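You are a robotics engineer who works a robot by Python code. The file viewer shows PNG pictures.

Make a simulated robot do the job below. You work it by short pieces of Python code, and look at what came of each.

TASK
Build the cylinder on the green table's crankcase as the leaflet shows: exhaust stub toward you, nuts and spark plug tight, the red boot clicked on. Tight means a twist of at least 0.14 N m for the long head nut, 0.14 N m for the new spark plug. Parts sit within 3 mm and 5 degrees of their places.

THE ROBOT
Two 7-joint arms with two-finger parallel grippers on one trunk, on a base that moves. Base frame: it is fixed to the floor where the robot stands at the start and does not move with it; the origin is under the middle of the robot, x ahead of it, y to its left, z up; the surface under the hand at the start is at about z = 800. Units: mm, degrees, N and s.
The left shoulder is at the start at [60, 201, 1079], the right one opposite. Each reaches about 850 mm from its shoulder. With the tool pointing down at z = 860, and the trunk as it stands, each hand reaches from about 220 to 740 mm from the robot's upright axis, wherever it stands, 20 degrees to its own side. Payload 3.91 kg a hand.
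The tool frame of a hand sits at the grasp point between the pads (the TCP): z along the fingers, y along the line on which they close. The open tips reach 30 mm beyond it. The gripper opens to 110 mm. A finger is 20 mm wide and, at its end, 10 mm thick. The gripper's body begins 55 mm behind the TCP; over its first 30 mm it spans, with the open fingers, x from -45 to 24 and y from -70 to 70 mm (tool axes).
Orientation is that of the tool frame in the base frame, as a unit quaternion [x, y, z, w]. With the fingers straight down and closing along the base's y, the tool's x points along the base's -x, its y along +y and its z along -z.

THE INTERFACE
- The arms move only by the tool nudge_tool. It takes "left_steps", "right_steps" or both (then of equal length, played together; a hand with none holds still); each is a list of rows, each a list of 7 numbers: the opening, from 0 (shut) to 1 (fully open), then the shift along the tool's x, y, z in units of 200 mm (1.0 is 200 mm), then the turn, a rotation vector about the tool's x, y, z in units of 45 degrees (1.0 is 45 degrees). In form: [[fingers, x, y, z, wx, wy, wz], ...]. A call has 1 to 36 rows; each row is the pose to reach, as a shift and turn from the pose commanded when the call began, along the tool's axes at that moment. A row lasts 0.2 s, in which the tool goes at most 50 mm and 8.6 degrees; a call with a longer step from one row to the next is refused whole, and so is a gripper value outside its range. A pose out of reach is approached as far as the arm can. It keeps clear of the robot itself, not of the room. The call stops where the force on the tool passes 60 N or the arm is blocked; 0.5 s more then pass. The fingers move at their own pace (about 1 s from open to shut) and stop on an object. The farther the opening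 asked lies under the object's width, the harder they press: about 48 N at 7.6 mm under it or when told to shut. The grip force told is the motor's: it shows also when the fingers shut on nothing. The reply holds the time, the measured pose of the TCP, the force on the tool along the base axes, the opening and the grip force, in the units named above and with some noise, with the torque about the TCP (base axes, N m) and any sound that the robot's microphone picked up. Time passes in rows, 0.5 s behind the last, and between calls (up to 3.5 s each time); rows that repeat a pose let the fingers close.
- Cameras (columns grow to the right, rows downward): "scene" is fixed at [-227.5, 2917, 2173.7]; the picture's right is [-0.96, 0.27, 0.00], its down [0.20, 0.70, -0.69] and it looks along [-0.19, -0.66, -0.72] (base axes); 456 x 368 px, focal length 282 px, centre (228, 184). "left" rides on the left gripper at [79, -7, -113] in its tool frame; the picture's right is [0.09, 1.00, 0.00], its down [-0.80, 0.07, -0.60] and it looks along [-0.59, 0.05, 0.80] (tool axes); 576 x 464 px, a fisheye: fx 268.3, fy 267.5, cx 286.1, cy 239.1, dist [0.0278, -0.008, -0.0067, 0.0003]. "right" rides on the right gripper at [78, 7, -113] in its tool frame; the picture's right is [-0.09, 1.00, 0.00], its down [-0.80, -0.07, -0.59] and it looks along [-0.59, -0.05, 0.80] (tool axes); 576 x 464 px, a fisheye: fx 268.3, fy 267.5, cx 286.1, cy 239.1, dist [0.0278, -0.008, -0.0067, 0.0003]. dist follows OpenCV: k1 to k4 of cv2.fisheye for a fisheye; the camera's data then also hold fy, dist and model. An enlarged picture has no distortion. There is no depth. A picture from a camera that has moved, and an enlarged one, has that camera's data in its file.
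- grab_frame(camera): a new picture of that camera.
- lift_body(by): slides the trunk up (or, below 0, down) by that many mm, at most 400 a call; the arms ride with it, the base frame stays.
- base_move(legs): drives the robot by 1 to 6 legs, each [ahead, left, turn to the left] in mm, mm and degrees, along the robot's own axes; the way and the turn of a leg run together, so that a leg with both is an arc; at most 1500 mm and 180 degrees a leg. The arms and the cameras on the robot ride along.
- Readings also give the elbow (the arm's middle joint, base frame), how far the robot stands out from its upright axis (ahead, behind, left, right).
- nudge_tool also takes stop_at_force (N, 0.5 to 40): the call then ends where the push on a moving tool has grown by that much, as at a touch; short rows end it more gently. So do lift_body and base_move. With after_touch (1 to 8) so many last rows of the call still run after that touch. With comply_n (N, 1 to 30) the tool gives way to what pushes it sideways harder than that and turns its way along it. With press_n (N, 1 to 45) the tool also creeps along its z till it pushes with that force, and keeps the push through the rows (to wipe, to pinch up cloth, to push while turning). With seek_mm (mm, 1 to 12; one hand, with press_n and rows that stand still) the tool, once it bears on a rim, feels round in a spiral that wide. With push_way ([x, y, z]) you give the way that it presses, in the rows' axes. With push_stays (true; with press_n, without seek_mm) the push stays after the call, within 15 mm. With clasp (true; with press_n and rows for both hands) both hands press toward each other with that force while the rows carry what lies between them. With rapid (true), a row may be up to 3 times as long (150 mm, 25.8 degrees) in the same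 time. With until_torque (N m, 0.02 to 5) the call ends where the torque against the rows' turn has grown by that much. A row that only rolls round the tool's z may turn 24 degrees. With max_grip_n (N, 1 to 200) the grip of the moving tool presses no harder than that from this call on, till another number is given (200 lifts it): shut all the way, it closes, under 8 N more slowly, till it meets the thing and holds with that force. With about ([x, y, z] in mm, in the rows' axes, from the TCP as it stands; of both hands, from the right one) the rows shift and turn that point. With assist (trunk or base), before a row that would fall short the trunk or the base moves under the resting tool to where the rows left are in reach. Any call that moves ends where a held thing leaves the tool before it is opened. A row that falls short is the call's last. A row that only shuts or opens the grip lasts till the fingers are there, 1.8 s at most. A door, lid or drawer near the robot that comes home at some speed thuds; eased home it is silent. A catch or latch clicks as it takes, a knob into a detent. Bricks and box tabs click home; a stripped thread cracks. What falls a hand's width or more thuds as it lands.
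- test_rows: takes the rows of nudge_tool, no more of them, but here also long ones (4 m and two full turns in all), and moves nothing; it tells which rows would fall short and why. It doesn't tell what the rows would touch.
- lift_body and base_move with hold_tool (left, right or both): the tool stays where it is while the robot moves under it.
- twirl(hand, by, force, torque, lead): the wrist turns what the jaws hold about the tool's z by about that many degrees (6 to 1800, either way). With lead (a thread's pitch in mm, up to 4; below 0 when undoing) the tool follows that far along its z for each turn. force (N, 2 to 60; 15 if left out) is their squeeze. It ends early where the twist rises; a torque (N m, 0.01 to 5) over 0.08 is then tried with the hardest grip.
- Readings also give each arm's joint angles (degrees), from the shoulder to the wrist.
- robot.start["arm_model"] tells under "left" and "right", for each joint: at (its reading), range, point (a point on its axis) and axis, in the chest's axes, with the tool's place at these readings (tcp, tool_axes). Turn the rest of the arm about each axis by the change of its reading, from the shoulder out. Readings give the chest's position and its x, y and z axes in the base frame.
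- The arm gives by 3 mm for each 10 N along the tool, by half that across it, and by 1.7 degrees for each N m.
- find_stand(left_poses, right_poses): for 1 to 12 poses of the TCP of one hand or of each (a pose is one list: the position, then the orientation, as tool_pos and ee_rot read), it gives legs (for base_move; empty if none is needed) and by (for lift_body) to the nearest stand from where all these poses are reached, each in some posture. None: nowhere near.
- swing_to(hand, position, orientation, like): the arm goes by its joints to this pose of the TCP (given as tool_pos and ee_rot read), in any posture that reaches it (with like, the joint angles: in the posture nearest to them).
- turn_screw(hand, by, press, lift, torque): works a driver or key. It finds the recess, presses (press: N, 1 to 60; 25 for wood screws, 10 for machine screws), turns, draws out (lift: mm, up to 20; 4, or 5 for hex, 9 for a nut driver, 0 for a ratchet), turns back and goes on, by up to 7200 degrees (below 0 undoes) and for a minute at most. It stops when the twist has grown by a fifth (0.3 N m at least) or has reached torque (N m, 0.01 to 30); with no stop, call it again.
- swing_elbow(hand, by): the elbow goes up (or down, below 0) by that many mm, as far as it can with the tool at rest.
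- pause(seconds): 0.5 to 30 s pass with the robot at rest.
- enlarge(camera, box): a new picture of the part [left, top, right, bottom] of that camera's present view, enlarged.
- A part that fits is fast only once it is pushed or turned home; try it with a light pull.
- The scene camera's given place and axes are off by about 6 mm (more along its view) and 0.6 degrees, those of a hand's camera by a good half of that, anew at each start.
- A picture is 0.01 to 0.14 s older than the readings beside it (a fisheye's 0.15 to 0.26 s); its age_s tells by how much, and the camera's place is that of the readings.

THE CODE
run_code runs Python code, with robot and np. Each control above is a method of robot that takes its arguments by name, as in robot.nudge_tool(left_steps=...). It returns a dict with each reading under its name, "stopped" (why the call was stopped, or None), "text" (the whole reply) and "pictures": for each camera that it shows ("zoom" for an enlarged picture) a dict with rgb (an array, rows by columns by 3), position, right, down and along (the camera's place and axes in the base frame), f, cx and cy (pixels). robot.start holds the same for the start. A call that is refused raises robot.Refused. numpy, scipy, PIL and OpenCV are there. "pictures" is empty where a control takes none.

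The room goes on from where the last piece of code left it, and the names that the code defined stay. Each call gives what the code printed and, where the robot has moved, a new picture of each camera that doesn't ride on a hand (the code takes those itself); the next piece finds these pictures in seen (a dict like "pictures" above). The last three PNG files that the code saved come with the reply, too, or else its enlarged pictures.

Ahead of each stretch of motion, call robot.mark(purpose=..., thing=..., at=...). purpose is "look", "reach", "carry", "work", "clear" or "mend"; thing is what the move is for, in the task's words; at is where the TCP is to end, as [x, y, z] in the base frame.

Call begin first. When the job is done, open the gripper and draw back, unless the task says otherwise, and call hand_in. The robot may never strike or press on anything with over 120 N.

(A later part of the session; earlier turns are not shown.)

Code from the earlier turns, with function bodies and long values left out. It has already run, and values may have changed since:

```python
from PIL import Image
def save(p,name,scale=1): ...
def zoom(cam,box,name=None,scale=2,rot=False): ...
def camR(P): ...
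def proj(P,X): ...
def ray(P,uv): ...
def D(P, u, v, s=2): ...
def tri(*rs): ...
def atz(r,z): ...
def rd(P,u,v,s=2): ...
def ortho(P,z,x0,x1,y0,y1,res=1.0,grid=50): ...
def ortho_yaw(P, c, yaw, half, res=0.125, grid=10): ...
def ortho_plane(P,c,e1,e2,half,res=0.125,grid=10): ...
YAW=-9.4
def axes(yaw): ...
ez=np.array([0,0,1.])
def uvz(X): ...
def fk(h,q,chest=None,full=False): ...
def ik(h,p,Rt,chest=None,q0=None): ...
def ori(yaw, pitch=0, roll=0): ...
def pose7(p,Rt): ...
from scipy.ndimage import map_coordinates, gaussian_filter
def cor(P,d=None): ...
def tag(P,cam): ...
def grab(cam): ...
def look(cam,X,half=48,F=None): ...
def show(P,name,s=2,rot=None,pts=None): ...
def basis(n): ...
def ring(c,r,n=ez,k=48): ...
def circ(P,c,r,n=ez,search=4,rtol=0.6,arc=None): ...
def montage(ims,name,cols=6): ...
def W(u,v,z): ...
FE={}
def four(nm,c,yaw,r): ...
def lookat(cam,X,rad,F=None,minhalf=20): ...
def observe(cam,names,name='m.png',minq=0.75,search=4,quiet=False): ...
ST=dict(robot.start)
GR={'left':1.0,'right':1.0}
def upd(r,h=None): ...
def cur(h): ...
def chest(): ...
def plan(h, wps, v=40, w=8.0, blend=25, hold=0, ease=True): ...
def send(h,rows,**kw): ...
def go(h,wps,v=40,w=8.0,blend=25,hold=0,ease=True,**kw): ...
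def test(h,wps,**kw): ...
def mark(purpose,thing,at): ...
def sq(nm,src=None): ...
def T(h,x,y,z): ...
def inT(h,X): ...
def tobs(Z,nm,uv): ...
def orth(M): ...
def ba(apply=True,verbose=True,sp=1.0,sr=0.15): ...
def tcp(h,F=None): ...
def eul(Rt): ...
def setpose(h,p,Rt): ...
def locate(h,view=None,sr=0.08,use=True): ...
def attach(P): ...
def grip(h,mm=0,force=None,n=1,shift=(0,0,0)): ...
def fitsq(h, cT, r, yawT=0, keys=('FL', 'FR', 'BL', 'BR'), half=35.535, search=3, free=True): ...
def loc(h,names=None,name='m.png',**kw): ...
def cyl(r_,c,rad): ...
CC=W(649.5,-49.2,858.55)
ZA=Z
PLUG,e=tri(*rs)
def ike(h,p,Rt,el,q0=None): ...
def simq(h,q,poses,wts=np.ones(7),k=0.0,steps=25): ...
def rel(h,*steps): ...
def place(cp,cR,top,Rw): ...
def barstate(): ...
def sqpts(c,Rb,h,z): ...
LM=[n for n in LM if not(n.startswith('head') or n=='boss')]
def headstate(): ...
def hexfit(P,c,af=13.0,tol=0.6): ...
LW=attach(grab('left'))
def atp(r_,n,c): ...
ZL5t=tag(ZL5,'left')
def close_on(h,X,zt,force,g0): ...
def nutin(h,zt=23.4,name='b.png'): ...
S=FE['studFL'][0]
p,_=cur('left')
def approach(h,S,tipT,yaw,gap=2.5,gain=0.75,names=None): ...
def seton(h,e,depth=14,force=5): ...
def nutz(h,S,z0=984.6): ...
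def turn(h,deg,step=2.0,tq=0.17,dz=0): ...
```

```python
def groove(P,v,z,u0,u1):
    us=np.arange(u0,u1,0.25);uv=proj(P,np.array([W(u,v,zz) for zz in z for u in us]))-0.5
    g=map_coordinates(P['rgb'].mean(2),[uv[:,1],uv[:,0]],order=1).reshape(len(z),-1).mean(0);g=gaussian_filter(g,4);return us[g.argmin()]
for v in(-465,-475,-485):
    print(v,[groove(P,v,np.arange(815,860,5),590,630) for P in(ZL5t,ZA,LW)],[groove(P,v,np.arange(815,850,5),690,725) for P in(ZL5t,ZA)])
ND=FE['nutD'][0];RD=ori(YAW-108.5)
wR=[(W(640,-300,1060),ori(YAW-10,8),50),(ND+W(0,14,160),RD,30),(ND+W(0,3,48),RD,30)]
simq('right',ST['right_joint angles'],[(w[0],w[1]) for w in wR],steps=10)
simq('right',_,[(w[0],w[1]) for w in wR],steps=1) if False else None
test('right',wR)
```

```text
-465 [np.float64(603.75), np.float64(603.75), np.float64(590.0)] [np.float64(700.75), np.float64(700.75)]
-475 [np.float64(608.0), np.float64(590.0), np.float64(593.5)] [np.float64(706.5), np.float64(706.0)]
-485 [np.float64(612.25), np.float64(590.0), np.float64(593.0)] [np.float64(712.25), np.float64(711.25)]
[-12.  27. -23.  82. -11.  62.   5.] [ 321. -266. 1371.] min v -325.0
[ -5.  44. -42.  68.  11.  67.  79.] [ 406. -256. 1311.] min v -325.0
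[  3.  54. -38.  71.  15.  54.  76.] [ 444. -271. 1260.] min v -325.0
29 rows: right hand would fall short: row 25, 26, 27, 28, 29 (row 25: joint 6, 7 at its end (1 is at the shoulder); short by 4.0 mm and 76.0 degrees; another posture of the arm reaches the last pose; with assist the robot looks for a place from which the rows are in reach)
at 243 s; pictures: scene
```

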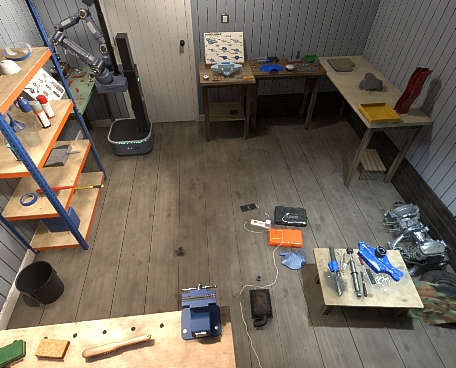

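```python
_plan=plan
def plan(*a,**k):
    rows=_plan(*a,**k);prev=np.zeros(3);out=[]
    for r_ in rows:
        rv=np.array(r_[4:]);n=np.linalg.norm(rv)
        if n>1e-6:
            alt=rv-8*rv/n
            if np.linalg.norm(alt-prev)<np.linalg.norm(rv-prev): rv=alt
        prev=rv;out.append(r_[:4]+[float(x) for x in rv])
    return out
def both(rl,rr,dry=False,**kw):
    n=max(len(rl),len(rr));rl=rl+[rl[-1]]*(n-len(rl));rr=rr+[rr[-1]]*(n-len(rr))
    if dry: return print(n,robot.test_rows(left_steps=rl,right_steps=rr)['text'])
    r=robot.nudge_tool(left_steps=rl,right_steps=rr,**kw);GR['left']=rl[-1][0];GR['right']=rr[-1][0];return upd(r)
print('table edge',[uvz(atz(rd(ZL5t,*p),798.5)).round(1) for p in[(610,465),(800,792)]])
NB=FE['nutB'][0];p,_=cur('left')
wL=[(p+[0,0,45],None,None),(W(520,90,1020),ori(YAW-70),30),(NB+[0,0,110],ori(YAW-22.7),30),(NB+[0,0,48],None,30)]
wR=[(W(640,-300,1060),ori(YAW-10,8),50),(ND+W(0,30,170),RD,30),(ND+W(0,10,75),RD,30)]
simq('left',ST['left_joint angles'],[(w[0],w[1]) for w in wL[1:3]]+[(NB+[0,0,23],ori(YAW-22.7))],steps=10)
both(plan('left',wL,hold=1),plan('right',wR,hold=2),dry=True)
```

```text
table edge [array([ 699.1, -462.7,  798.5]), array([ 602.7, -462.2,  798.5])]
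[-22.  27.   4. 104. -23.  60. -31.] [ 310.  261. 1381.] min v 209.0
[-17.  16. -14. 135. -29.  35.   6.] [ 255.  298. 1393.] min v 209.0
[-17.  36. -21. 136. -38.  13.  13.] [ 358.  253. 1355.] min v 209.0
31 every row is in reach
at 243 s; pictures: scene
```

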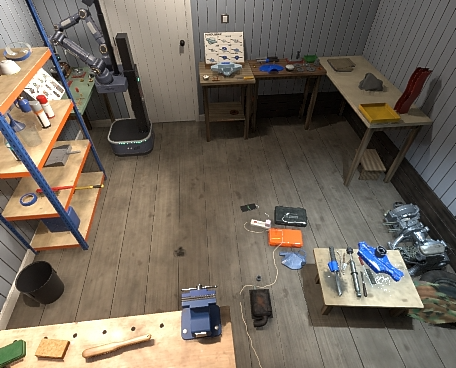

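```python
mark('reach','long head nut',ND+[0,0,23.5])
r=both(plan('left',wL,hold=1),plan('right',wR,hold=2))
observe('right',['nutD','plate','bask'],'a.png',quiet=True,search=5);locate('right');print(inT('right',ND))
F=attach(grab('right'));show(F,'b.png',1.2)
Z=attach(lookat('right',W(655,-470,830),70))
for v in(-465,-470,-475,-480): print(v,groove(Z,v,np.arange(815,850,5),595,625),groove(Z,v,np.arange(815,850,5),690,725))
```

```text
t 249.6 stopped: None ["left joints allow a turn about the tool's z of: [210.0, -260.0]", "right joints allow a turn about the tool's z of: [110.0, -280.0]"]
  left uvz [415.01 207.97 868.9 ] yaw-YAW,pitch,roll [-22.65   0.36  -0.02] F [-0.36 -0.26 -0.6 ] M [ 0.   -0.02 -0.01] w 31.1 0.1 q [-16.1, 29.4, -18.1, 136.2, -36.7, 18.8, 12.5] elbow [ 326.  270. 1370.]
  right uvz [ 656.95 -401.8   898.1 ] yaw-YAW,pitch,roll [-108.08   -0.      0.  ] F [ 1.15 -0.21  1.  ] M [ 0.   -0.02 -0.04] w 29.5 0.0 q [0.9, 50.7, -37.9, 71.3, 12.5, 56.1, 77.3] elbow [ 430. -265. 1278.]
located right [ 658.3  -400.3   897.42] [-108.05   -0.06    0.06] corr [ 2.17  0.65 -0.28] [ 0.02 -0.1   0.08] maxres 0.6 n 3
[-10.32   0.61  74.85]
-465 609.5 703.25
-470 606.5 703.75
-475 603.5 704.0
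-480 600.5 704.5
at 250 s; pictures: scene, a.png, b.png
```

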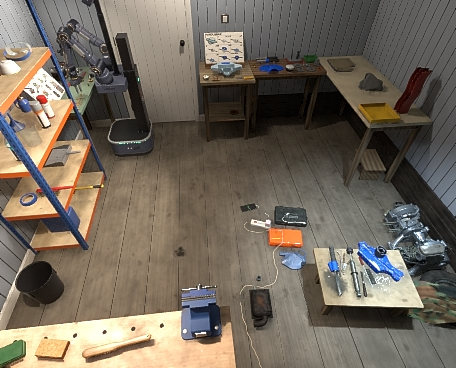

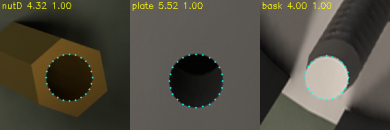

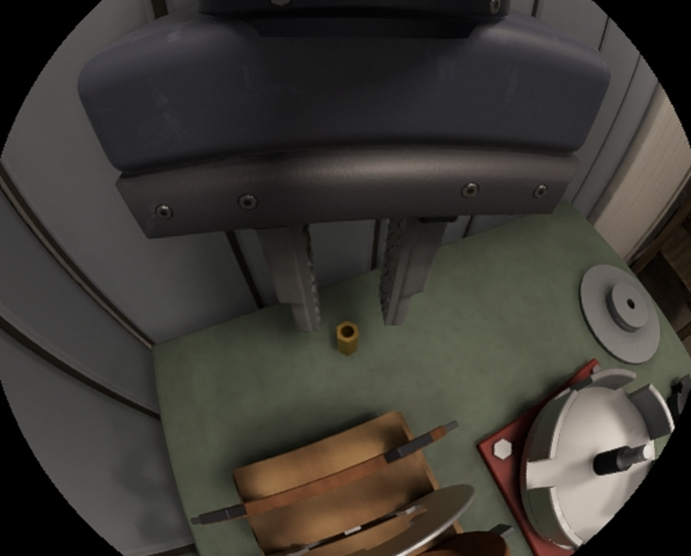

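```python
Z=attach(lookat('right',ND,14));a,af,v=hexfit(Z,circ(Z,*FE['nutD'],search=2)[0]);print(a);RD=ori(YAW+a-90)
r=go('right',[(ND+[0,0,40],RD,24),(ND+[0,0,23.8],None,24)],v=5,hold=1,stop_at_force=5)
observe('right',['nutD','plate','bask'],'a.png',quiet=True,search=5);locate('right');print(inT('right',ND))
```

```text
-18.5
t 252.6 stopped: None ["right joints allow a turn about the tool's z of: [120.0, -280.0]"]
  right uvz [ 654.57 -411.92  846.  ] yaw-YAW,pitch,roll [-108.5    -0.06   -0.1 ] F [-0.2  -0.03 -0.3 ] M [ 0.   -0.01 -0.02] w 23.9 0.2 q [5.0, 55.6, -36.1, 70.7, 14.2, 51.2, 75.7] elbow [ 449. -281. 1249.]
located right [ 655.5  -410.65  846.87] [-108.6    -0.06   -0.13] corr [ 0.55 -0.53  0.14] [-0. -0. -0.] maxres 0.0 n 1
[ 0.43  0.19 24.3 ]
at 253 s; pictures: scene, a.png
```

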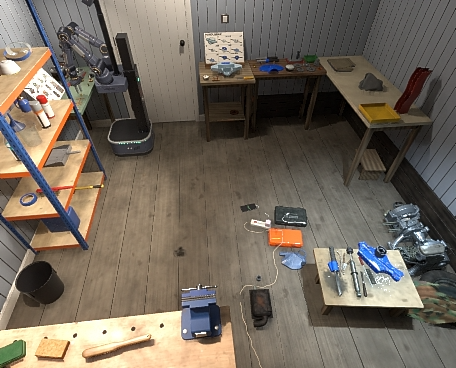

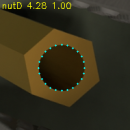

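```python
r=close_on('right',ND,23.6,25,24)
nT,Z=nutin('right',23.6)
```

```text
t 254.1 stopped: None ["right joints allow a turn about the tool's z of: [120.0, -280.0]"]
  right uvz [ 653.11 -409.83  846.7 ] yaw-YAW,pitch,roll [-108.59   -0.02   -0.26] F [-0.02 -0.51  0.9 ] M [ 0.01 -0.02  0.01] w 12.2 23.8 q [4.8, 55.7, -36.1, 70.7, 14.1, 51.4, 75.9] elbow [ 449. -279. 1247.]
nut top in tool [-0.71  0.05 23.6 ] 4.297759837065988 1.0
at 254 s; pictures: scene, b.png
```

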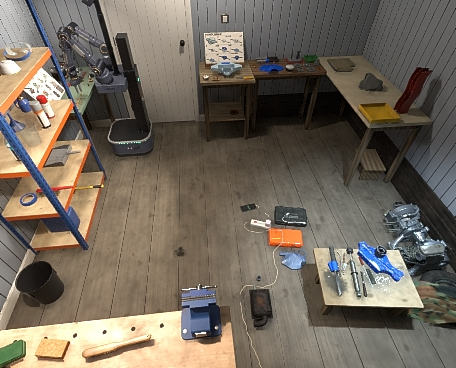

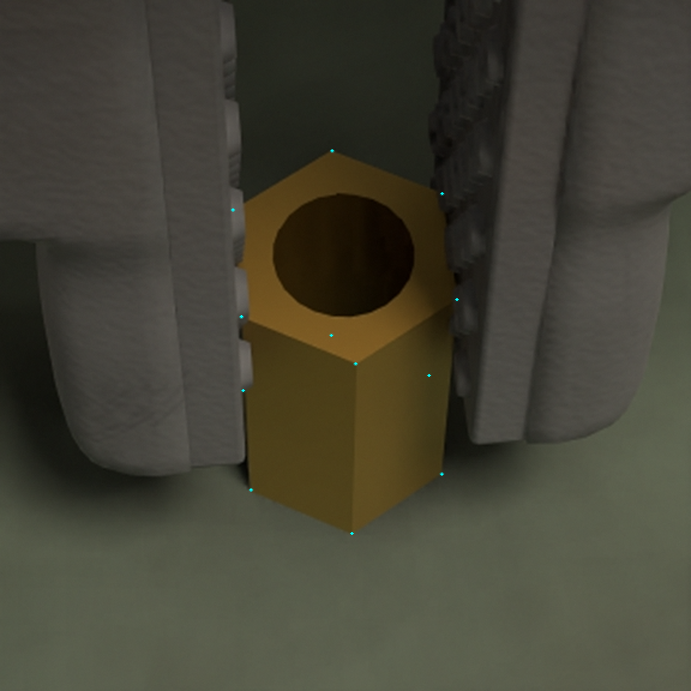

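```python
LM=[n for n in LM if n not in('nutD','studFL')];FE['nFL']=[np.r_[FE['studFL'][0][:2],984.3],4.28];LM.append('nFL')
S=FE['studBR'][0];mark('carry','long head nut',S+[0,0,38]);tipT=nT+[0,0,24];YN=YAW+10
setpose('right',W(655.5,-410,846.2),cur('right')[1]);p,_=cur('right');off=-ori(YN)@tipT
wps=[(p+W(0,4,40),None,None),(p+W(0,40,150),None,None),(W(670,-200,1050),ori(YAW-20),None),(S+off+[0,0,30],ori(YN),None),(S+off+[0,0,15],None,None)]
test('right',wps,v=36)
r=go('right',wps,v=36,blend=30,hold=3)
NM=[n for n in LM if n!='studBR'];loc('right',NM,'a.png');print('err',uvz(S-T('right',*tipT)))
nT,Z=nutin('right',nT[2]);tipT=nT+[0,0,24]
```

```text
22 rows: every row is in reach
t 260.1 stopped: None ["right joints allow a turn about the tool's z of: [190.0, -200.0]"]
  right uvz [ 682.9  -84.7 1036.9] yaw-YAW,pitch,roll [ 9.97  0.11 -0.23] F [-0.51  0.02 -0.2 ] M [ 0.01 -0.02  0.05] w 12.2 23.4 q [-24.2, 46.9, -13.7, 65.3, -10.0, 73.7, 7.9] elbow [ 393. -178. 1331.]
located right [ 683.98  -83.66 1036.82] [ 9.93  0.13 -0.22] corr [ 1.44  2.57 -0.26] [-0.02 -0.02  0.06] maxres 0.4 n 4
err [  0.12  -1.1  -14.24]
nut top in tool [-0.66  0.01 23.6 ] 4.296584029640081 1.0
at 260 s; pictures: scene, a.png, b.png
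```

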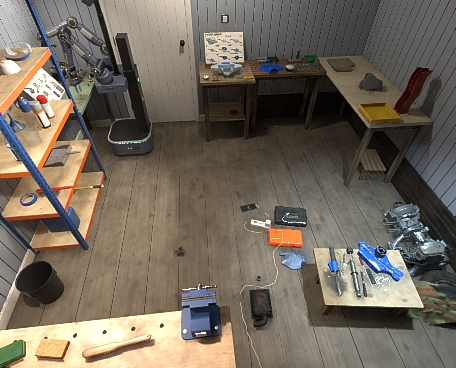

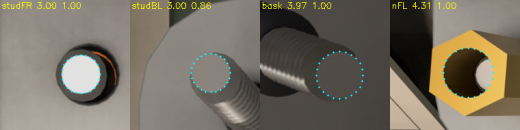

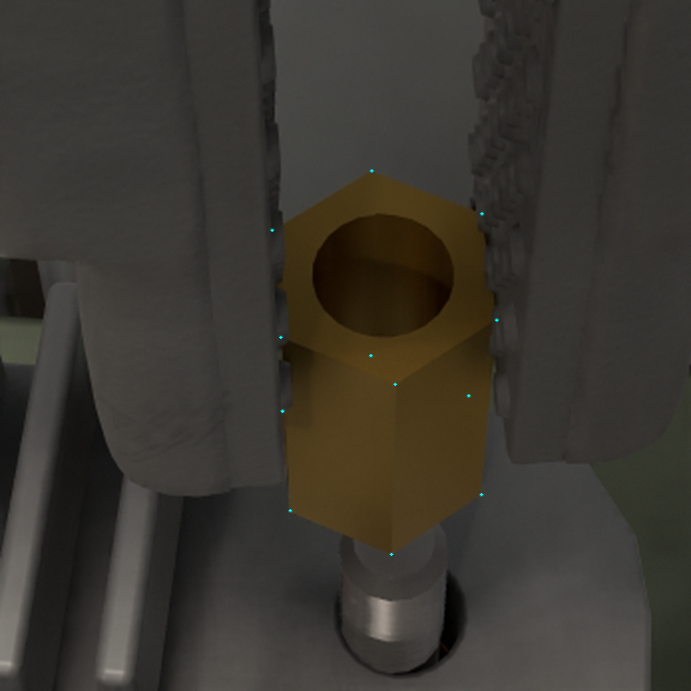

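```python
e=approach('right',S,tipT,YN,names=NM)
if np.linalg.norm(e[:2])<2.5 and -5<e[2]<-1:
    r=seton('right',e);loc('right',NM,'a.png');print(uvz(S-T('right',*tipT)));nT2,Z=nutin('right',nT[2])
```

```text
t 261.6 stopped: None ["right joints allow a turn about the tool's z of: [200.0, -200.0]"]
  right uvz [ 681.47  -85.85 1024.3 ] yaw-YAW,pitch,roll [ 9.97  0.11 -0.23] F [-0.58 -0.2   0.4 ] M [ 0.02 -0.04 -0.05] w 12.2 23.6 q [-23.9, 47.3, -13.8, 66.8, -10.1, 71.8, 7.9] elbow [ 396. -175. 1326.]
located right [ 682.62  -85.31 1025.13] [ 9.95  0.13 -0.22] corr [-0.25  1.77  0.55] [ 0.02 -0.01  0.  ] maxres 0.3 n 4
error [ 1.52  0.6  -2.55]
t 265.0 stopped: stopped in row 14 (right hand): the force on the tool changed by as much as was asked; the commanded pose now lies on the row's line, as far along as the tool got ["right joints allow a turn about the tool's z of: [200.0, -200.0]", "stopped in row 14 (right hand): the force on the tool changed by as much as was asked; the commanded pose now lies on the row's line, as far along as the tool got"]
  right uvz [ 684.2  -85.8 1013.8] yaw-YAW,pitch,roll [ 9.97  0.11 -0.12] F [0.12 1.13 1.  ] M [0.06 0.02 0.02] w 12.2 23.3 q [-23.4, 48.1, -13.7, 67.4, -10.0, 70.2, 7.8] elbow [ 401. -174. 1327.]
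located right [ 683.93  -84.88 1013.59] [ 9.92  0.19 -0.18] corr [ 0.91  1.03 -0.84] [-0.05  0.04  0.03] maxres 0.4 n 4
[0.17 0.13 8.99]
nut top in tool [-0.57  0.07 23.6 ] 4.290741363321561 1.0
at 265 s; pictures: scene, a.png, b.png
```

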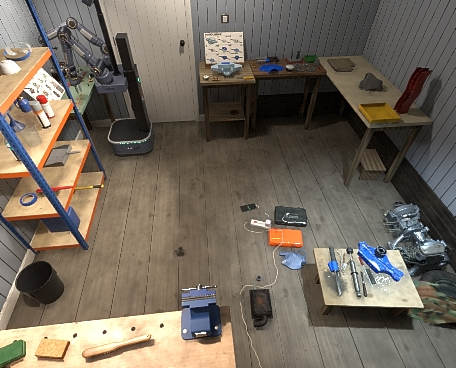

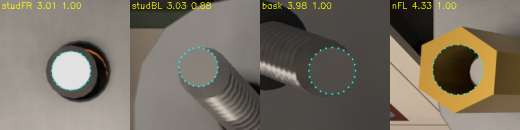

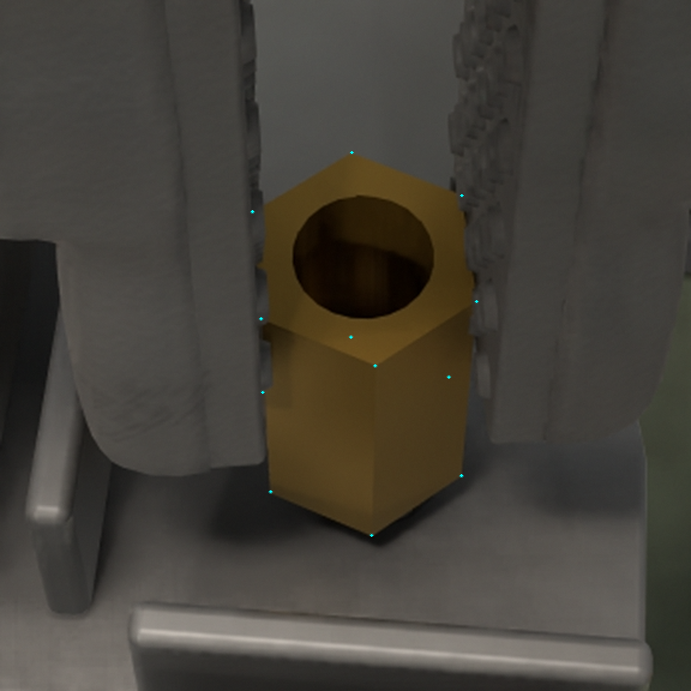

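```python
mark('work','long head nut',S+[0,0,33])
r=upd(robot.twirl(hand='right',by=1800,force=30,torque=0.22,lead=1.2),'right');GR['right']=ST['right_grip_width']/110
loc('right',NM,'b.png')
show(nutz('right',S),'a.png',1.0);
```

```text
t 329.7 stopped: the twist at the wrist rose to the torque asked for ['fingers rolled: 1443.0', 'strokes: 12', 'stopped: the twist at the wrist rose to the torque asked for']
  right uvz [ 684.2   -86.41 1008.9 ] yaw-YAW,pitch,roll [-3.57 -0.42 -0.39] F [-0.05 -0.31  0.  ] M [ 0.   -0.03  0.02] w 21.0 0.0 q [-21.0, 48.5, -9.6, 66.9, -13.2, 71.0, 23.0] elbow [ 407. -184. 1321.]
located right [ 684.7   -84.63 1008.99] [-3.57 -0.45 -0.3 ] corr [ 1.65  1.88 -0.58] [ 0.02  0.02 -0.15] maxres 0.3 n 4
nut top [684.92 -84.74 984.34] [0.01, 0.01] 4.296583914780877 1.0 hex 25.5
at 330 s; pictures: scene, b.png, a.png
```

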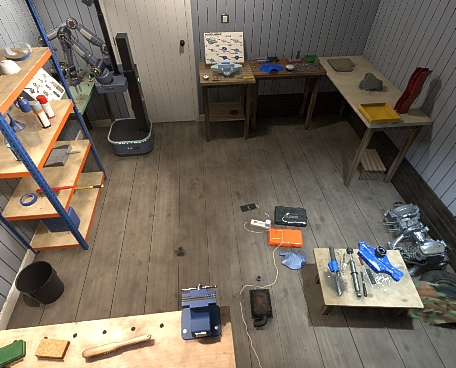

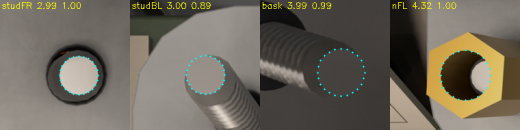

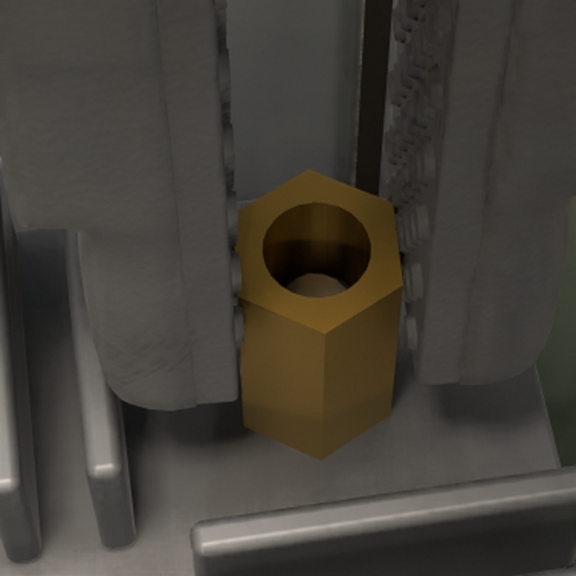

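```python
def snug(h,deg=2.5,close=True):
    rows=([[0,0,0,0,0,0,0]]*2 if close else [])+[[0,0,0,0,0,0,float(a/45)] for a in list(np.linspace(0,deg,int(np.ceil(deg/0.7))+1)[1:])+[deg]]
    send(h,rows,max_grip_n=200);return ST[h+'_moment'][2]
m=snug('right',3.0)
```

```text
t 331.7 stopped: None ["right joints allow a turn about the tool's z of: [180.0, -220.0]"]
  right uvz [ 685.29  -86.23 1008.4 ] yaw-YAW,pitch,roll [-5.89 -0.21 -0.14] F [2.9 2.1 0.6] M [-0.   -0.04  0.25] w 12.0 47.7 q [-21.3, 48.3, -10.1, 67.3, -12.8, 70.5, 25.2] elbow [ 406. -183. 1322.]
at 332 s; pictures: scene
```

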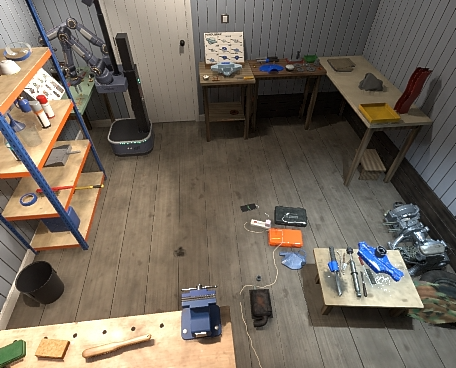

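```python
mark('clear','long head nut',S+[0,0,75])
r=send('right',[[0,0,0,0,0,0,-0.7/45],[24/110,0,0,0,0,0,-0.7/45]])
LM=[n for n in LM if n!='studBR'];FE['nBR']=[np.r_[FE['studBR'][0][:2],984.3],4.28];LM.append('nBR')
observe('left',['nutB','boot','nutA','plug','knurl'],'a.png',quiet=True);locate('left')
Z=attach(lookat('left',NB,14));a,af,v=hexfit(Z,circ(Z,*FE['nutB'],search=2)[0]);print(a)
NA=FE['nutA'][0];p,_=cur('right')
wR=[(p+[0,0,50],None,None),(W(540,-60,1045),None,30),(NA+[0,0,120],ori(YAW-23.5),30),(NA+[0,0,48],None,30)]
wL=[(NB+[0,0,36],ori(YAW+a-30),24),(NB+[0,0,24],None,24)]
simq('right',ST['right_joint angles'],[(NA+[0,0,120],ori(YAW-23.5)),(NA+[0,0,23],ori(YAW-23.5))],steps=10)
both(plan('left',wL,v=4),plan('right',wR,hold=2),dry=True)
```

```text
t 332.4 stopped: None ["right joints allow a turn about the tool's z of: [180.0, -220.0]"]
  right uvz [ 685.2   -86.35 1008.7 ] yaw-YAW,pitch,roll [-6.   -0.21 -0.14] F [ 0.66 -0.9  -1.  ] M [0.02 0.02 0.  ] w 24.0 0.0 q [-21.3, 48.4, -10.1, 67.1, -12.8, 70.6, 25.3] elbow [ 404. -183. 1319.]
located left [415.   210.18 869.34] [-22.74   0.42  -0.15] corr [ 0.76  0.73 -0.63] [ 0.04 -0.01 -0.05] maxres 0.3 n 2
7.5
[-55.  33. -14. 124. -12.  38.  76.] [ 278. -147. 1395.] min v -183.0
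[-51.  51. -14. 126. -13.  18.  77.] [ 336.  -73. 1347.] min v -183.0
16 every row is in reach
at 332 s; pictures: scene, a.png
```

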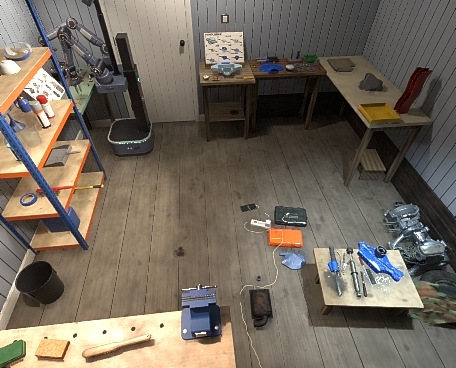

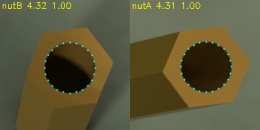

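```python
mark('reach','long head nut',NB+[0,0,23.5])
r=both(plan('left',wL,v=4),plan('right',wR,hold=2))
observe('left',['nutB','boot','plug','knurl'],'a.png',quiet=True);locate('left');print(inT('left',NB))
if np.linalg.norm(inT('left',NB)-[0,0,23.6])<4:
    r=close_on('left',NB,23.6,25,24);nT,Z=nutin('left',23.6)
```

```text
t 335.7 stopped: None ["left joints allow a turn about the tool's z of: [220.0, -260.0]", "right joints allow a turn about the tool's z of: [170.0, -300.0]"]
  left uvz [412.48 210.39 847.7 ] yaw-YAW,pitch,roll [-22.76   0.16   0.28] F [ 0.16  0.23 -0.1 ] M [0.06 0.03 0.02] w 23.8 0.1 q [-17.6, 35.4, -21.7, 136.2, -39.0, 12.7, 15.0] elbow [ 355.  248. 1357.]
  right uvz [392.97   3.12 870.2 ] yaw-YAW,pitch,roll [-23.37  -0.01  -0.36] F [-0.36 -0.26  0.8 ] M [-0.    0.02 -0.01] w 31.2 0.1 q [-50.9, 46.0, -13.0, 126.0, -15.3, 23.1, 79.0] elbow [ 321.  -95. 1364.]
located left [413.11 211.8  847.66] [-22.7    0.21   0.1 ] corr [1.08 1.71 0.26] [ 0. -0.  0.] maxres 0.1 n 1
[-0.09  0.3  25.11]
t 337.4 stopped: None ["left joints allow a turn about the tool's z of: [220.0, -260.0]"]
  left uvz [413.74 211.31 846.4 ] yaw-YAW,pitch,roll [-22.76  -0.03   0.11] F [-0.48 -0.79  1.5 ] M [-0.01  0.03  0.  ] w 12.3 23.8 q [-16.9, 35.7, -21.3, 135.9, -38.9, 12.8, 14.7] elbow [ 358.  252. 1356.]
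nut top in tool [ 0.54  0.05 23.6 ] 4.30833091294032 1.0
at 337 s; pictures: scene, a.png, b.png
```

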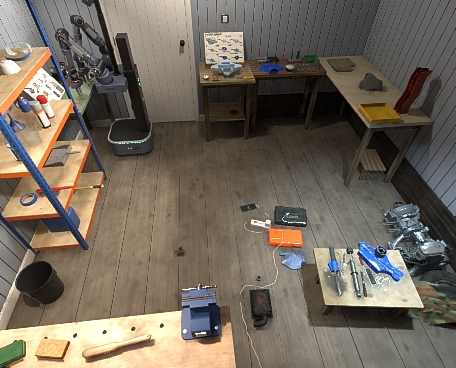

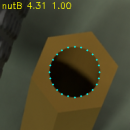

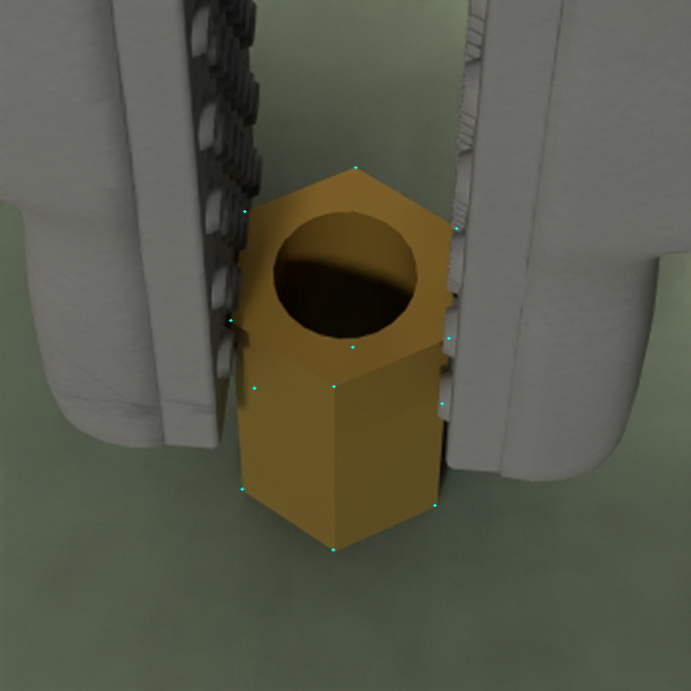

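```python
LM=[n for n in LM if n!='nutB']
S=FE['studBL'][0];mark('carry','long head nut',S+[0,0,38]);tipT=nT+[0,0,24];YN=YAW+10
setpose('left',W(413.6,212,846.2),cur('left')[1]);p,_=cur('left');off=-ori(YN)@tipT
wps=[(p+W(0,0,70),None,None),(W(570,85,1048),ori(YN),None),(S+off+[0,0,32],None,None),(S+off+[0,0,15],None,None)]
r=go('left',wps,v=36,blend=30,hold=3)
NM=[n for n in LM if n!='studBL'];loc('left',NM,'a.png');e=S-T('left',*tipT);print('err',uvz(e))
nT,Z=nutin('left',nT[2]);tipT=nT+[0,0,24]
if np.linalg.norm(e[:2])<6:
    e=approach('left',S,tipT,YN,names=NM)
    if np.linalg.norm(e[:2])<2.5 and -5<e[2]<-1:
        r=seton('left',e);loc('left',NM,'a.png');print(uvz(S-T('left',*tipT)));nT2,Z=nutin('left',nT[2])
```

```text
t 341.3 stopped: None ["left joints allow a turn about the tool's z of: [230.0, -150.0]"]
  left uvz [ 685.28  -13.35 1032.4 ] yaw-YAW,pitch,roll [10.32 -0.12 -0.11] F [-0.1  -0.62  0.  ] M [-0.03 -0.01  0.01] w 12.3 23.7 q [-30.7, 57.9, -7.8, 52.0, -11.4, 79.5, 39.1] elbow [ 415.  134. 1298.]
located left [ 685.63  -12.51 1033.6 ] [10.32 -0.07 -0.26] corr [ 0.27  1.01 -0.57] [ 0.01 -0.    0.01] maxres 0.1 n 3
err [ -0.04  -1.04 -11.02]
nut top in tool [ 0.54  0.06 23.6 ] 4.311811798201256 1.0
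t 342.6 stopped: None ["left joints allow a turn about the tool's z of: [230.0, -150.0]"]
  left uvz [ 686.38  -13.88 1026.6 ] yaw-YAW,pitch,roll [10.2   0.    0.34] F [ 0.07 -0.39  0.2 ] M [0.   0.   0.03] w 12.3 23.7 q [-30.8, 58.5, -8.0, 52.2, -11.7, 78.9, 39.3] elbow [ 415.  135. 1296.]
located left [ 686.3   -12.82 1027.44] [10.28  0.04  0.33] corr [ 0.29 -0.31 -0.56] [-0.    0.    0.04] maxres 0.3 n 3
error [-0.72 -1.24 -4.86]
t 346.6 stopped: stopped in row 16 (left hand): the force on the tool changed by as much as was asked; the commanded pose now lies on the row's line, as far along as the tool got ["left joints allow a turn about the tool's z of: [230.0, -150.0]", "stopped in row 16 (left hand): the force on the tool changed by as much as was asked; the commanded pose now lies on the row's line, as far along as the tool got"]
  left uvz [ 685.69  -14.6  1012.  ] yaw-YAW,pitch,roll [10.2  -0.11  0.34] F [-0.63 -0.51  0.8 ] M [-0.04  0.04  0.  ] w 12.3 24.1 q [-30.5, 59.2, -8.1, 53.5, -11.7, 76.9, 39.5] elbow [ 419.  130. 1293.]
located left [ 685.86  -13.86 1012.67] [10.29  0.04  0.26] corr [-0.07  0.51 -0.83] [-0.    0.01  0.04] maxres 0.4 n 3
[-0.29 -0.15  9.91]
nut top in tool [ 0.74  0.06 23.6 ] 4.302733233449724 1.0
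at 347 s; pictures: scene, a.png, b.png
```

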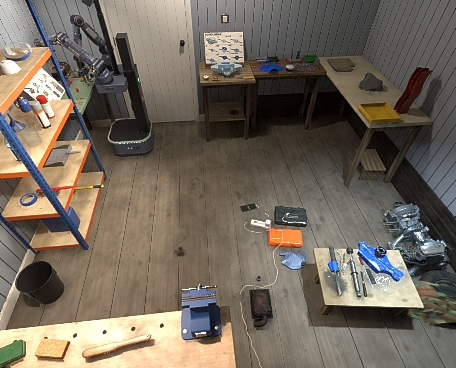

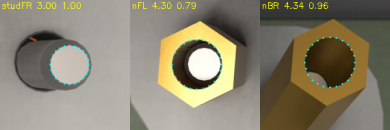

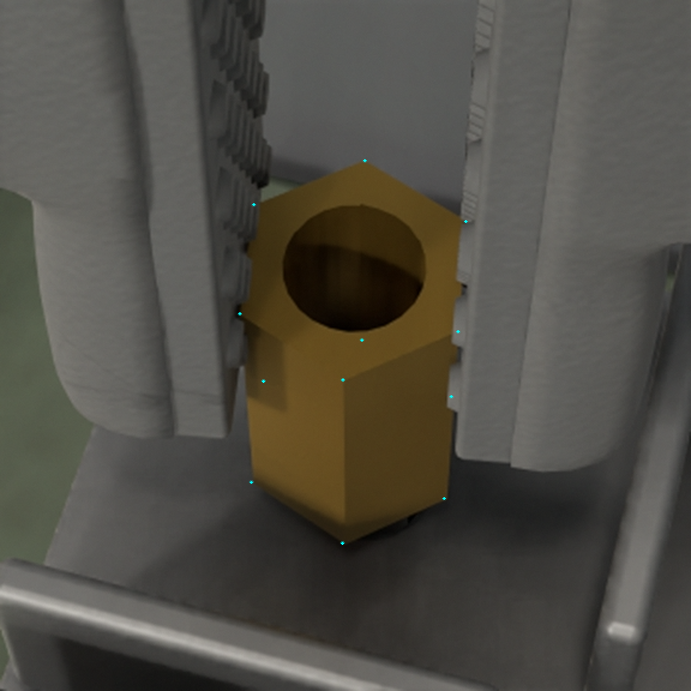

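```python
mark('work','long head nut',S+[0,0,33])
r=upd(robot.twirl(hand='left',by=1800,force=30,torque=0.22,lead=1.1),'left');GR['left']=ST['left_grip_width']/110
loc('left',NM,'b.png')
show(nutz('left',S),'a.png',1.0);
```

```text
t 403.0 stopped: the twist at the wrist rose to the torque asked for ['fingers rolled: 1434.0', 'strokes: 10', 'stopped: the twist at the wrist rose to the torque asked for']
  left uvz [ 684.71  -14.16 1010.2 ] yaw-YAW,pitch,roll [-138.08   -0.65   -0.17] F [ 0.13 -0.18  1.  ] M [0.   0.   0.01] w 20.6 0.0 q [-21.1, 59.2, 13.6, 54.8, -30.4, 78.8, -100.1] elbow [ 439.  170. 1276.]
located left [ 685.4   -13.35 1009.13] [-138.18   -0.65   -0.16] corr [ 2.08  0.33 -1.79] [-0.01 -0.04 -0.02] maxres 0.1 n 1
nut top [684.95 -13.75 984.73] [0.11, 0.11] 4.263932733992773 1.0 hex 17.5
at 403 s; pictures: scene, b.png, a.png
```

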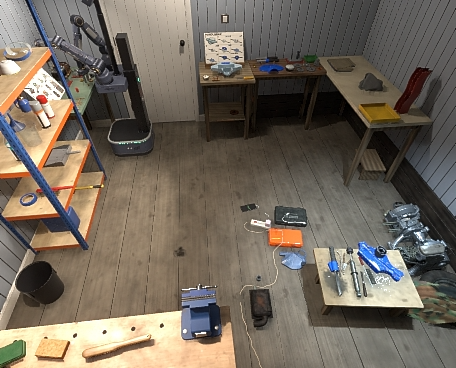

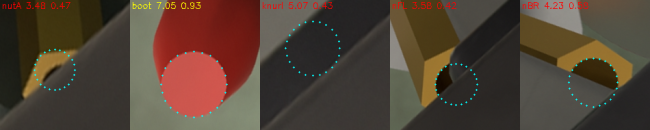

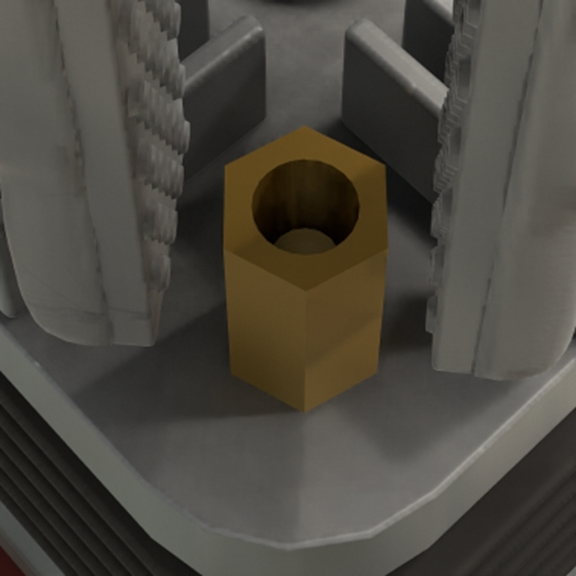

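```python
m=snug('left',1.5)
```

```text
t 404.6 stopped: None ["left joints allow a turn about the tool's z of: [80.0, -300.0]"]
  left uvz [ 684.72  -14.26 1010.1 ] yaw-YAW,pitch,roll [-139.28   -0.64   -0.18] F [-0.41  2.47  2.4 ] M [ 0.07 -0.03  0.3 ] w 12.2 47.7 q [-21.1, 59.4, 13.7, 54.6, -30.5, 79.0, -101.1] elbow [ 442.  171. 1279.]
at 405 s; pictures: scene
```

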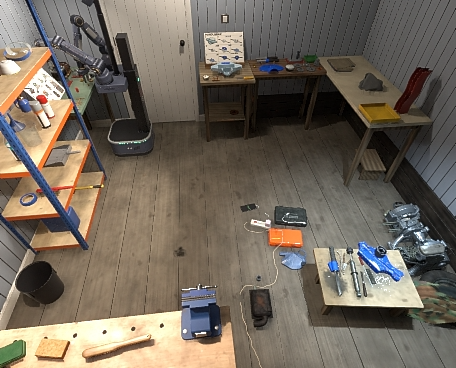

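```python
mark('clear','long head nut',S+[0,0,75])
r=send('left',[[0,0,0,0,0,0,-0.7/45],[24/110,0,0,0,0,0,-0.7/45]])
LM=[n for n in LM if n!='studBL'];FE['nBL']=[np.r_[FE['studBL'][0][:2],984.3],4.28];LM.append('nBL')
observe('right',['nutA','boot','plug','knurl'],'a.png',quiet=True);locate('right')
Z=attach(lookat('right',NA,14));a,af,v=hexfit(Z,circ(Z,*FE['nutA'],search=2)[0]);print(a)
p,_=cur('left')
wL=[(p+[0,0,55],None,None),(W(590,60,1060),ori(YAW-85),30),(W(500,185,1010),ori(YAW),42)]
wR=[(NA+[0,0,36],ori(YAW+a-30),24),(NA+[0,0,24],None,24)]
mark('reach','long head nut',NA+[0,0,23.5])
r=both(plan('left',wL),plan('right',wR,v=3))
observe('right',['nutA','boot','plug','knurl'],'a.png',quiet=True);locate('right');print(inT('right',NA))
if np.linalg.norm(inT('right',NA)-[0,0,23.6])<4:
    r=close_on('right',NA,23.6,25,24);nT,Z=nutin('right',23.6)
```

```text
t 405.7 stopped: None ["left joints allow a turn about the tool's z of: [80.0, -300.0]"]
  left uvz [ 684.46  -15.11 1009.1 ] yaw-YAW,pitch,roll [-138.66   -0.65   -0.17] F [ 0.15 -0.28  0.2 ] M [-0.01  0.05  0.  ] w 24.2 0.0 q [-21.2, 59.5, 13.7, 54.5, -30.5, 79.0, -100.5] elbow [ 439.  169. 1275.]
located right [392.33   3.65 870.63] [-23.17  -0.02  -0.48] corr [ 2.31  0.6  -0.4 ] [ 0.   -0.   -0.02] maxres 0.1 n 2
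6.5
t 410.4 stopped: None ["left joints allow a turn about the tool's z of: [210.0, -200.0]", "right joints allow a turn about the tool's z of: [170.0, -300.0]"]
  left uvz [ 500.73  186.08 1007.6 ] yaw-YAW,pitch,roll [-0.12  0.22  0.13] F [0.82 0.54 0.2 ] M [-0.01 -0.01 -0.01] w 40.4 0.1 q [-26.1, 17.9, -16.4, 113.2, -18.5, 54.4, 21.3] elbow [ 259.  279. 1398.]
  right uvz [392.01   3.98 845.7 ] yaw-YAW,pitch,roll [-23.74   0.22   0.07] F [ 0.03  0.41 -0.5 ] M [ 0.02 -0.02 -0.03] w 26.0 0.0 q [-50.6, 50.6, -13.8, 126.1, -15.3, 17.8, 79.6] elbow [ 335.  -77. 1349.]
located right [391.84   4.87 846.77] [-23.68   0.15  -0.06] corr [ 1.27  0.75 -0.35] [ 0.02 -0.01 -0.05] maxres 0.3 n 2
[-0.58  0.53 24.2 ]
t 411.9 stopped: None ["right joints allow a turn about the tool's z of: [170.0, -300.0]"]
  right uvz [392.51   4.67 846.9 ] yaw-YAW,pitch,roll [-23.7   -0.04  -0.25] F [0.2  0.03 0.9 ] M [ 0.04 -0.04 -0.01] w 12.5 25.3 q [-50.3, 50.7, -13.5, 125.6, -15.2, 18.5, 79.3] elbow [ 337.  -77. 1348.]
nut top in tool [ 0.1   0.08 23.6 ] 4.290097617400762 1.0
at 412 s; pictures: scene, a.png, b.png
```

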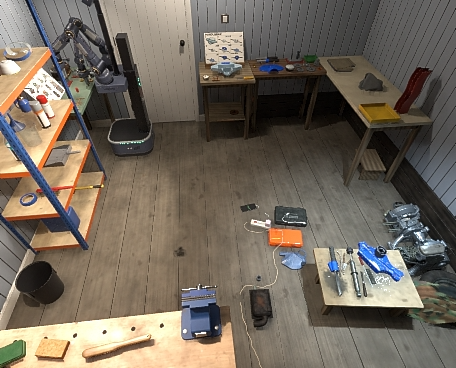

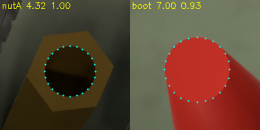

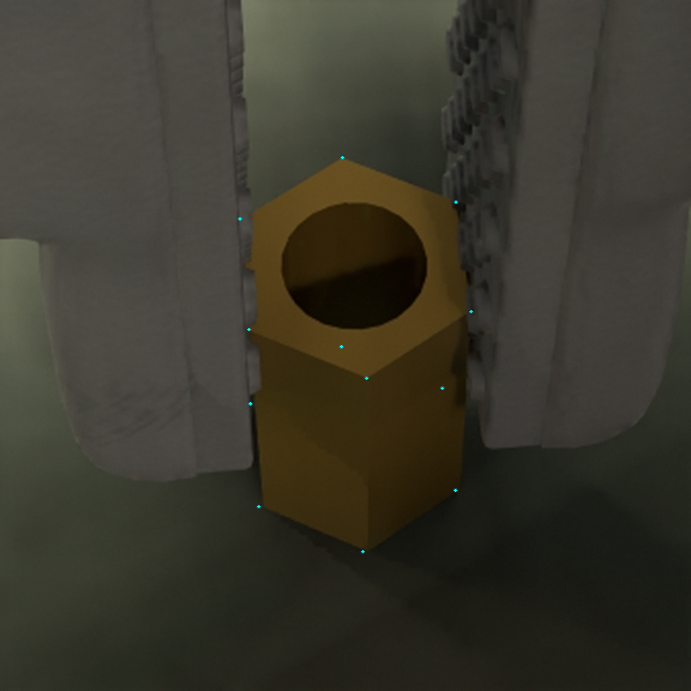

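```python
LM=[n for n in LM if n!='nutA']
S=FE['studFR'][0];mark('carry','long head nut',S+[0,0,38]);tipT=nT+[0,0,24];YN=YAW+10
setpose('right',W(392.6,5,846.4),cur('right')[1]);p,_=cur('right');off=-ori(YN)@tipT
wps=[(p+W(0,0,70),None,None),(W(530,-62,1048),ori(YN),None),(S+off+[0,0,32],None,None),(S+off+[0,0,15],None,None)]
r=go('right',wps,v=36,blend=30,hold=3)
NM=[n for n in LM if n!='studFR'];loc('right',NM,'a.png');e=S-T('right',*tipT);print('err',uvz(e))
nT,Z=nutin('right',23.9);tipT=nT+[0,0,24]
```

```text
t 415.2 stopped: None ["right joints allow a turn about the tool's z of: [210.0, -210.0]"]
  right uvz [ 611.93  -86.42 1037.6 ] yaw-YAW,pitch,roll [10.09  0.35  0.34] F [ 0.44 -0.23 -0.6 ] M [-0.    0.01 -0.01] w 12.5 25.6 q [-23.4, 35.4, -6.3, 84.5, -16.5, 67.1, 15.5] elbow [ 352. -216. 1363.]
located right [ 612.81  -85.91 1038.12] [10.17  0.25  0.26] corr [0.6  1.06 0.2 ] [0.03 0.01 0.07] maxres 0.2 n 5
err [  1.11   0.98 -15.54]
nut top in tool [-0.15  0.08 23.9 ] 4.315656054189705 1.0
at 415 s; pictures: scene, a.png, b.png
```

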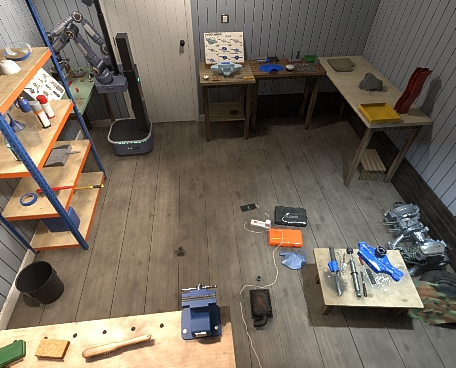

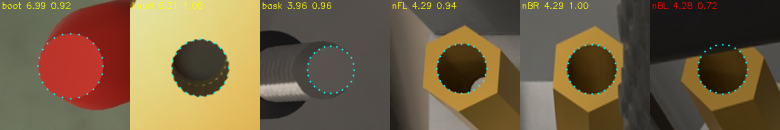

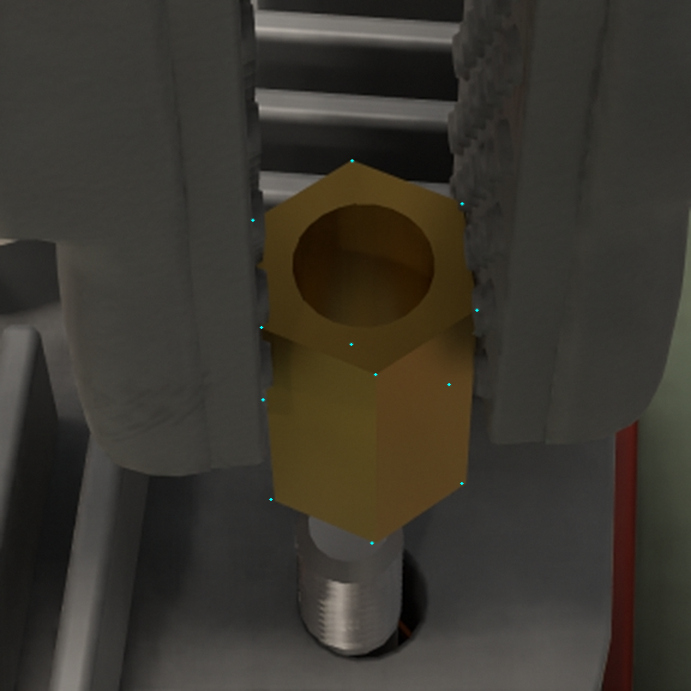

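```python
tipT=np.array([0.0,-0.2,47.7])
e=approach('right',S,tipT,YN,names=NM)
if np.linalg.norm(e[:2])<2.5 and -5.5<e[2]<-1:
    r=seton('right',e);loc('right',NM,'a.png');print(uvz(S-T('right',*tipT)));nT2,Z=nutin('right',23.7)
```

```text
t 416.9 stopped: None ["right joints allow a turn about the tool's z of: [210.0, -210.0]"]
  right uvz [ 614.86  -83.3  1024.5 ] yaw-YAW,pitch,roll [10.09  0.11 -0.23] F [-0.03  0.2  -0.6 ] M [-0.03 -0.04  0.03] w 12.5 25.3 q [-23.3, 37.0, -6.5, 84.9, -16.9, 65.5, 16.0] elbow [ 355. -210. 1359.]
located right [ 614.71  -83.52 1024.11] [10.15  0.08 -0.19] corr [0.4  1.58 0.65] [0.02 0.02 0.15] maxres 0.3 n 4
error [-0.87 -0.75 -1.43]
t 420.2 stopped: stopped in row 14 (right hand): the force on the tool changed by as much as was asked; the commanded pose now lies on the row's line, as far along as the tool got ["right joints allow a turn about the tool's z of: [210.0, -210.0]", "stopped in row 14 (right hand): the force on the tool changed by as much as was asked; the commanded pose now lies on the row's line, as far along as the tool got"]
  right uvz [ 612.31  -84.43 1013.  ] yaw-YAW,pitch,roll [10.09  0.11 -0.23] F [-0.28 -0.15  0.9 ] M [ 0.01 -0.03  0.01] w 12.5 25.6 q [-23.0, 37.6, -6.7, 86.0, -17.1, 63.7, 16.1] elbow [ 358. -207. 1356.]
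located right [ 613.71  -84.56 1013.54] [10.17  0.03 -0.2 ] corr [1.9  0.38 0.79] [ 0.   -0.01  0.05] maxres 0.2 n 4
[0.18 0.3  9.14]
nut top in tool [ 0.07  0.02 23.7 ] 4.281587679143028 1.0
at 420 s; pictures: scene, a.png, b.png
```

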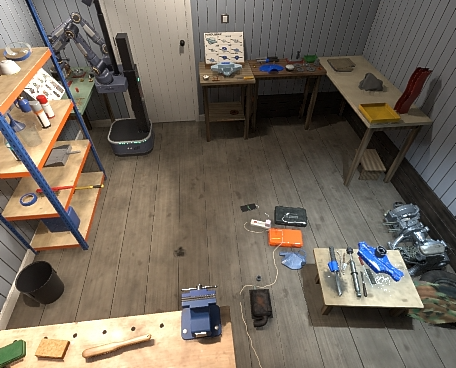

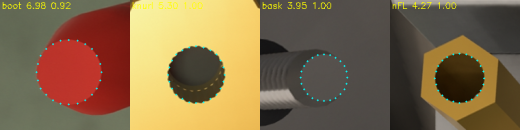

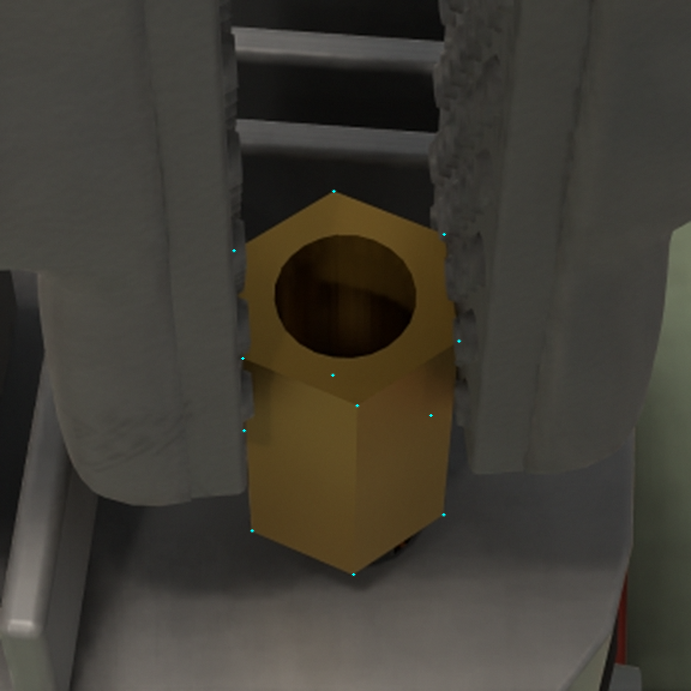

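```python
mark('work','long head nut',S+[0,0,33])
r=upd(robot.twirl(hand='right',by=1800,force=30,torque=0.22,lead=1.2),'right');GR['right']=ST['right_grip_width']/110
loc('right',NM,'b.png')
show(nutz('right',S),'a.png',1.0);
```

```text
t 489.0 stopped: the twist at the wrist rose to the torque asked for ['fingers rolled: 1453.0', 'strokes: 12', 'stopped: the twist at the wrist rose to the torque asked for']
  right uvz [ 613.85  -87.01 1009.2 ] yaw-YAW,pitch,roll [-9.36 -0.58 -0.68] F [ 0.26 -0.36  0.1 ] M [-0.02  0.01 -0.05] w 21.0 0.0 q [-30.9, 39.5, -19.2, 85.7, -8.5, 62.8, 29.1] elbow [ 355. -178. 1362.]
located right [ 613.51  -84.66 1008.89] [-9.35 -0.54 -0.62] corr [ 1.04  1.59 -1.09] [ 0.1  -0.01 -0.15] maxres 0.4 n 4
nut top [613.96 -84.68 984.32] [0.06, 0.06] 4.301030543764661 1.0 hex 20.5
at 489 s; pictures: scene, b.png, a.png
```

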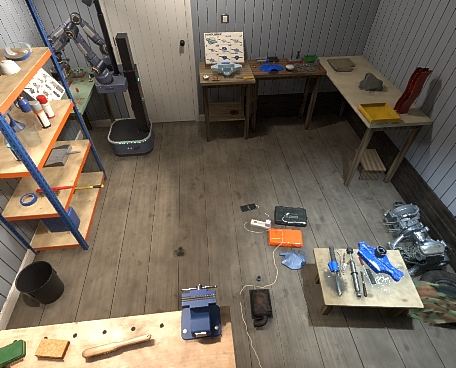

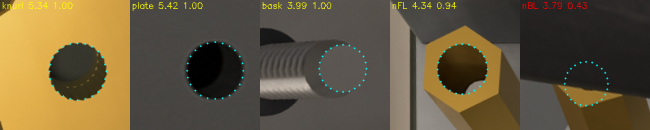

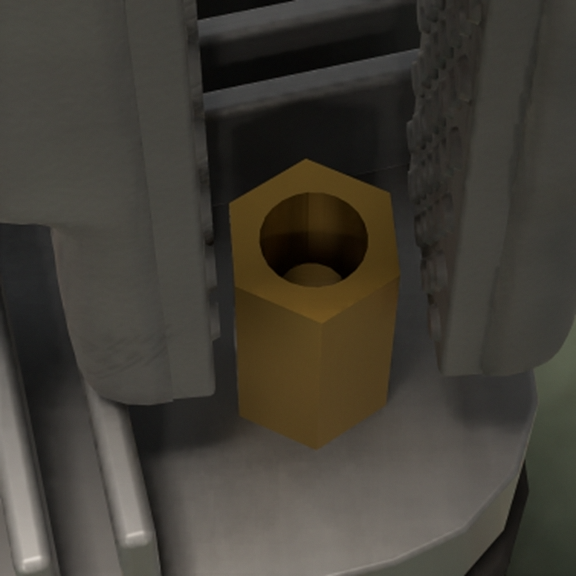

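```python
BO=np.r_[CC[:2],972.7];Z=attach(lookat('right',BO,16));C,rr,q,v0=circ(Z,BO,7.27,search=2.5);print('boss',uvz(C),rr,q)
m=snug('right',2.5)
loc('left',['boot','plug','knurl','plate','bask'],'b.png')
Zq=attach(lookat('left',PLUG-[0,0,32],42));show(Zq,'a.png',1.2)
n=Zq['position']-PLUG;n[2]=0;n/=np.linalg.norm(n)
Image.fromarray(ortho_plane(Zq,PLUG-[0,0,30],ez,np.cross(n,ez),40,0.1,5)).save('b.png')
```

```text
boss [649.66 -50.16 972.7 ] 7.32291761902203 1.0
t 490.8 stopped: None ["right joints allow a turn about the tool's z of: [190.0, -230.0]"]
  right uvz [ 614.3   -86.63 1008.7 ] yaw-YAW,pitch,roll [-11.22  -0.61  -0.46] F [ 0.23  0.44 -0.5 ] M [0.02 0.01 0.28] w 12.1 48.0 q [-31.1, 39.5, -19.5, 85.6, -8.1, 62.8, 30.7] elbow [ 355. -177. 1362.]
located left [ 501.22  187.03 1010.75] [-0.32  0.29 -0.1 ] corr [-0.17 -0.03 -0.46] [-0.01  0.01  0.08] maxres 0.3 n 3
at 491 s; pictures: scene, a.png, b.png
```

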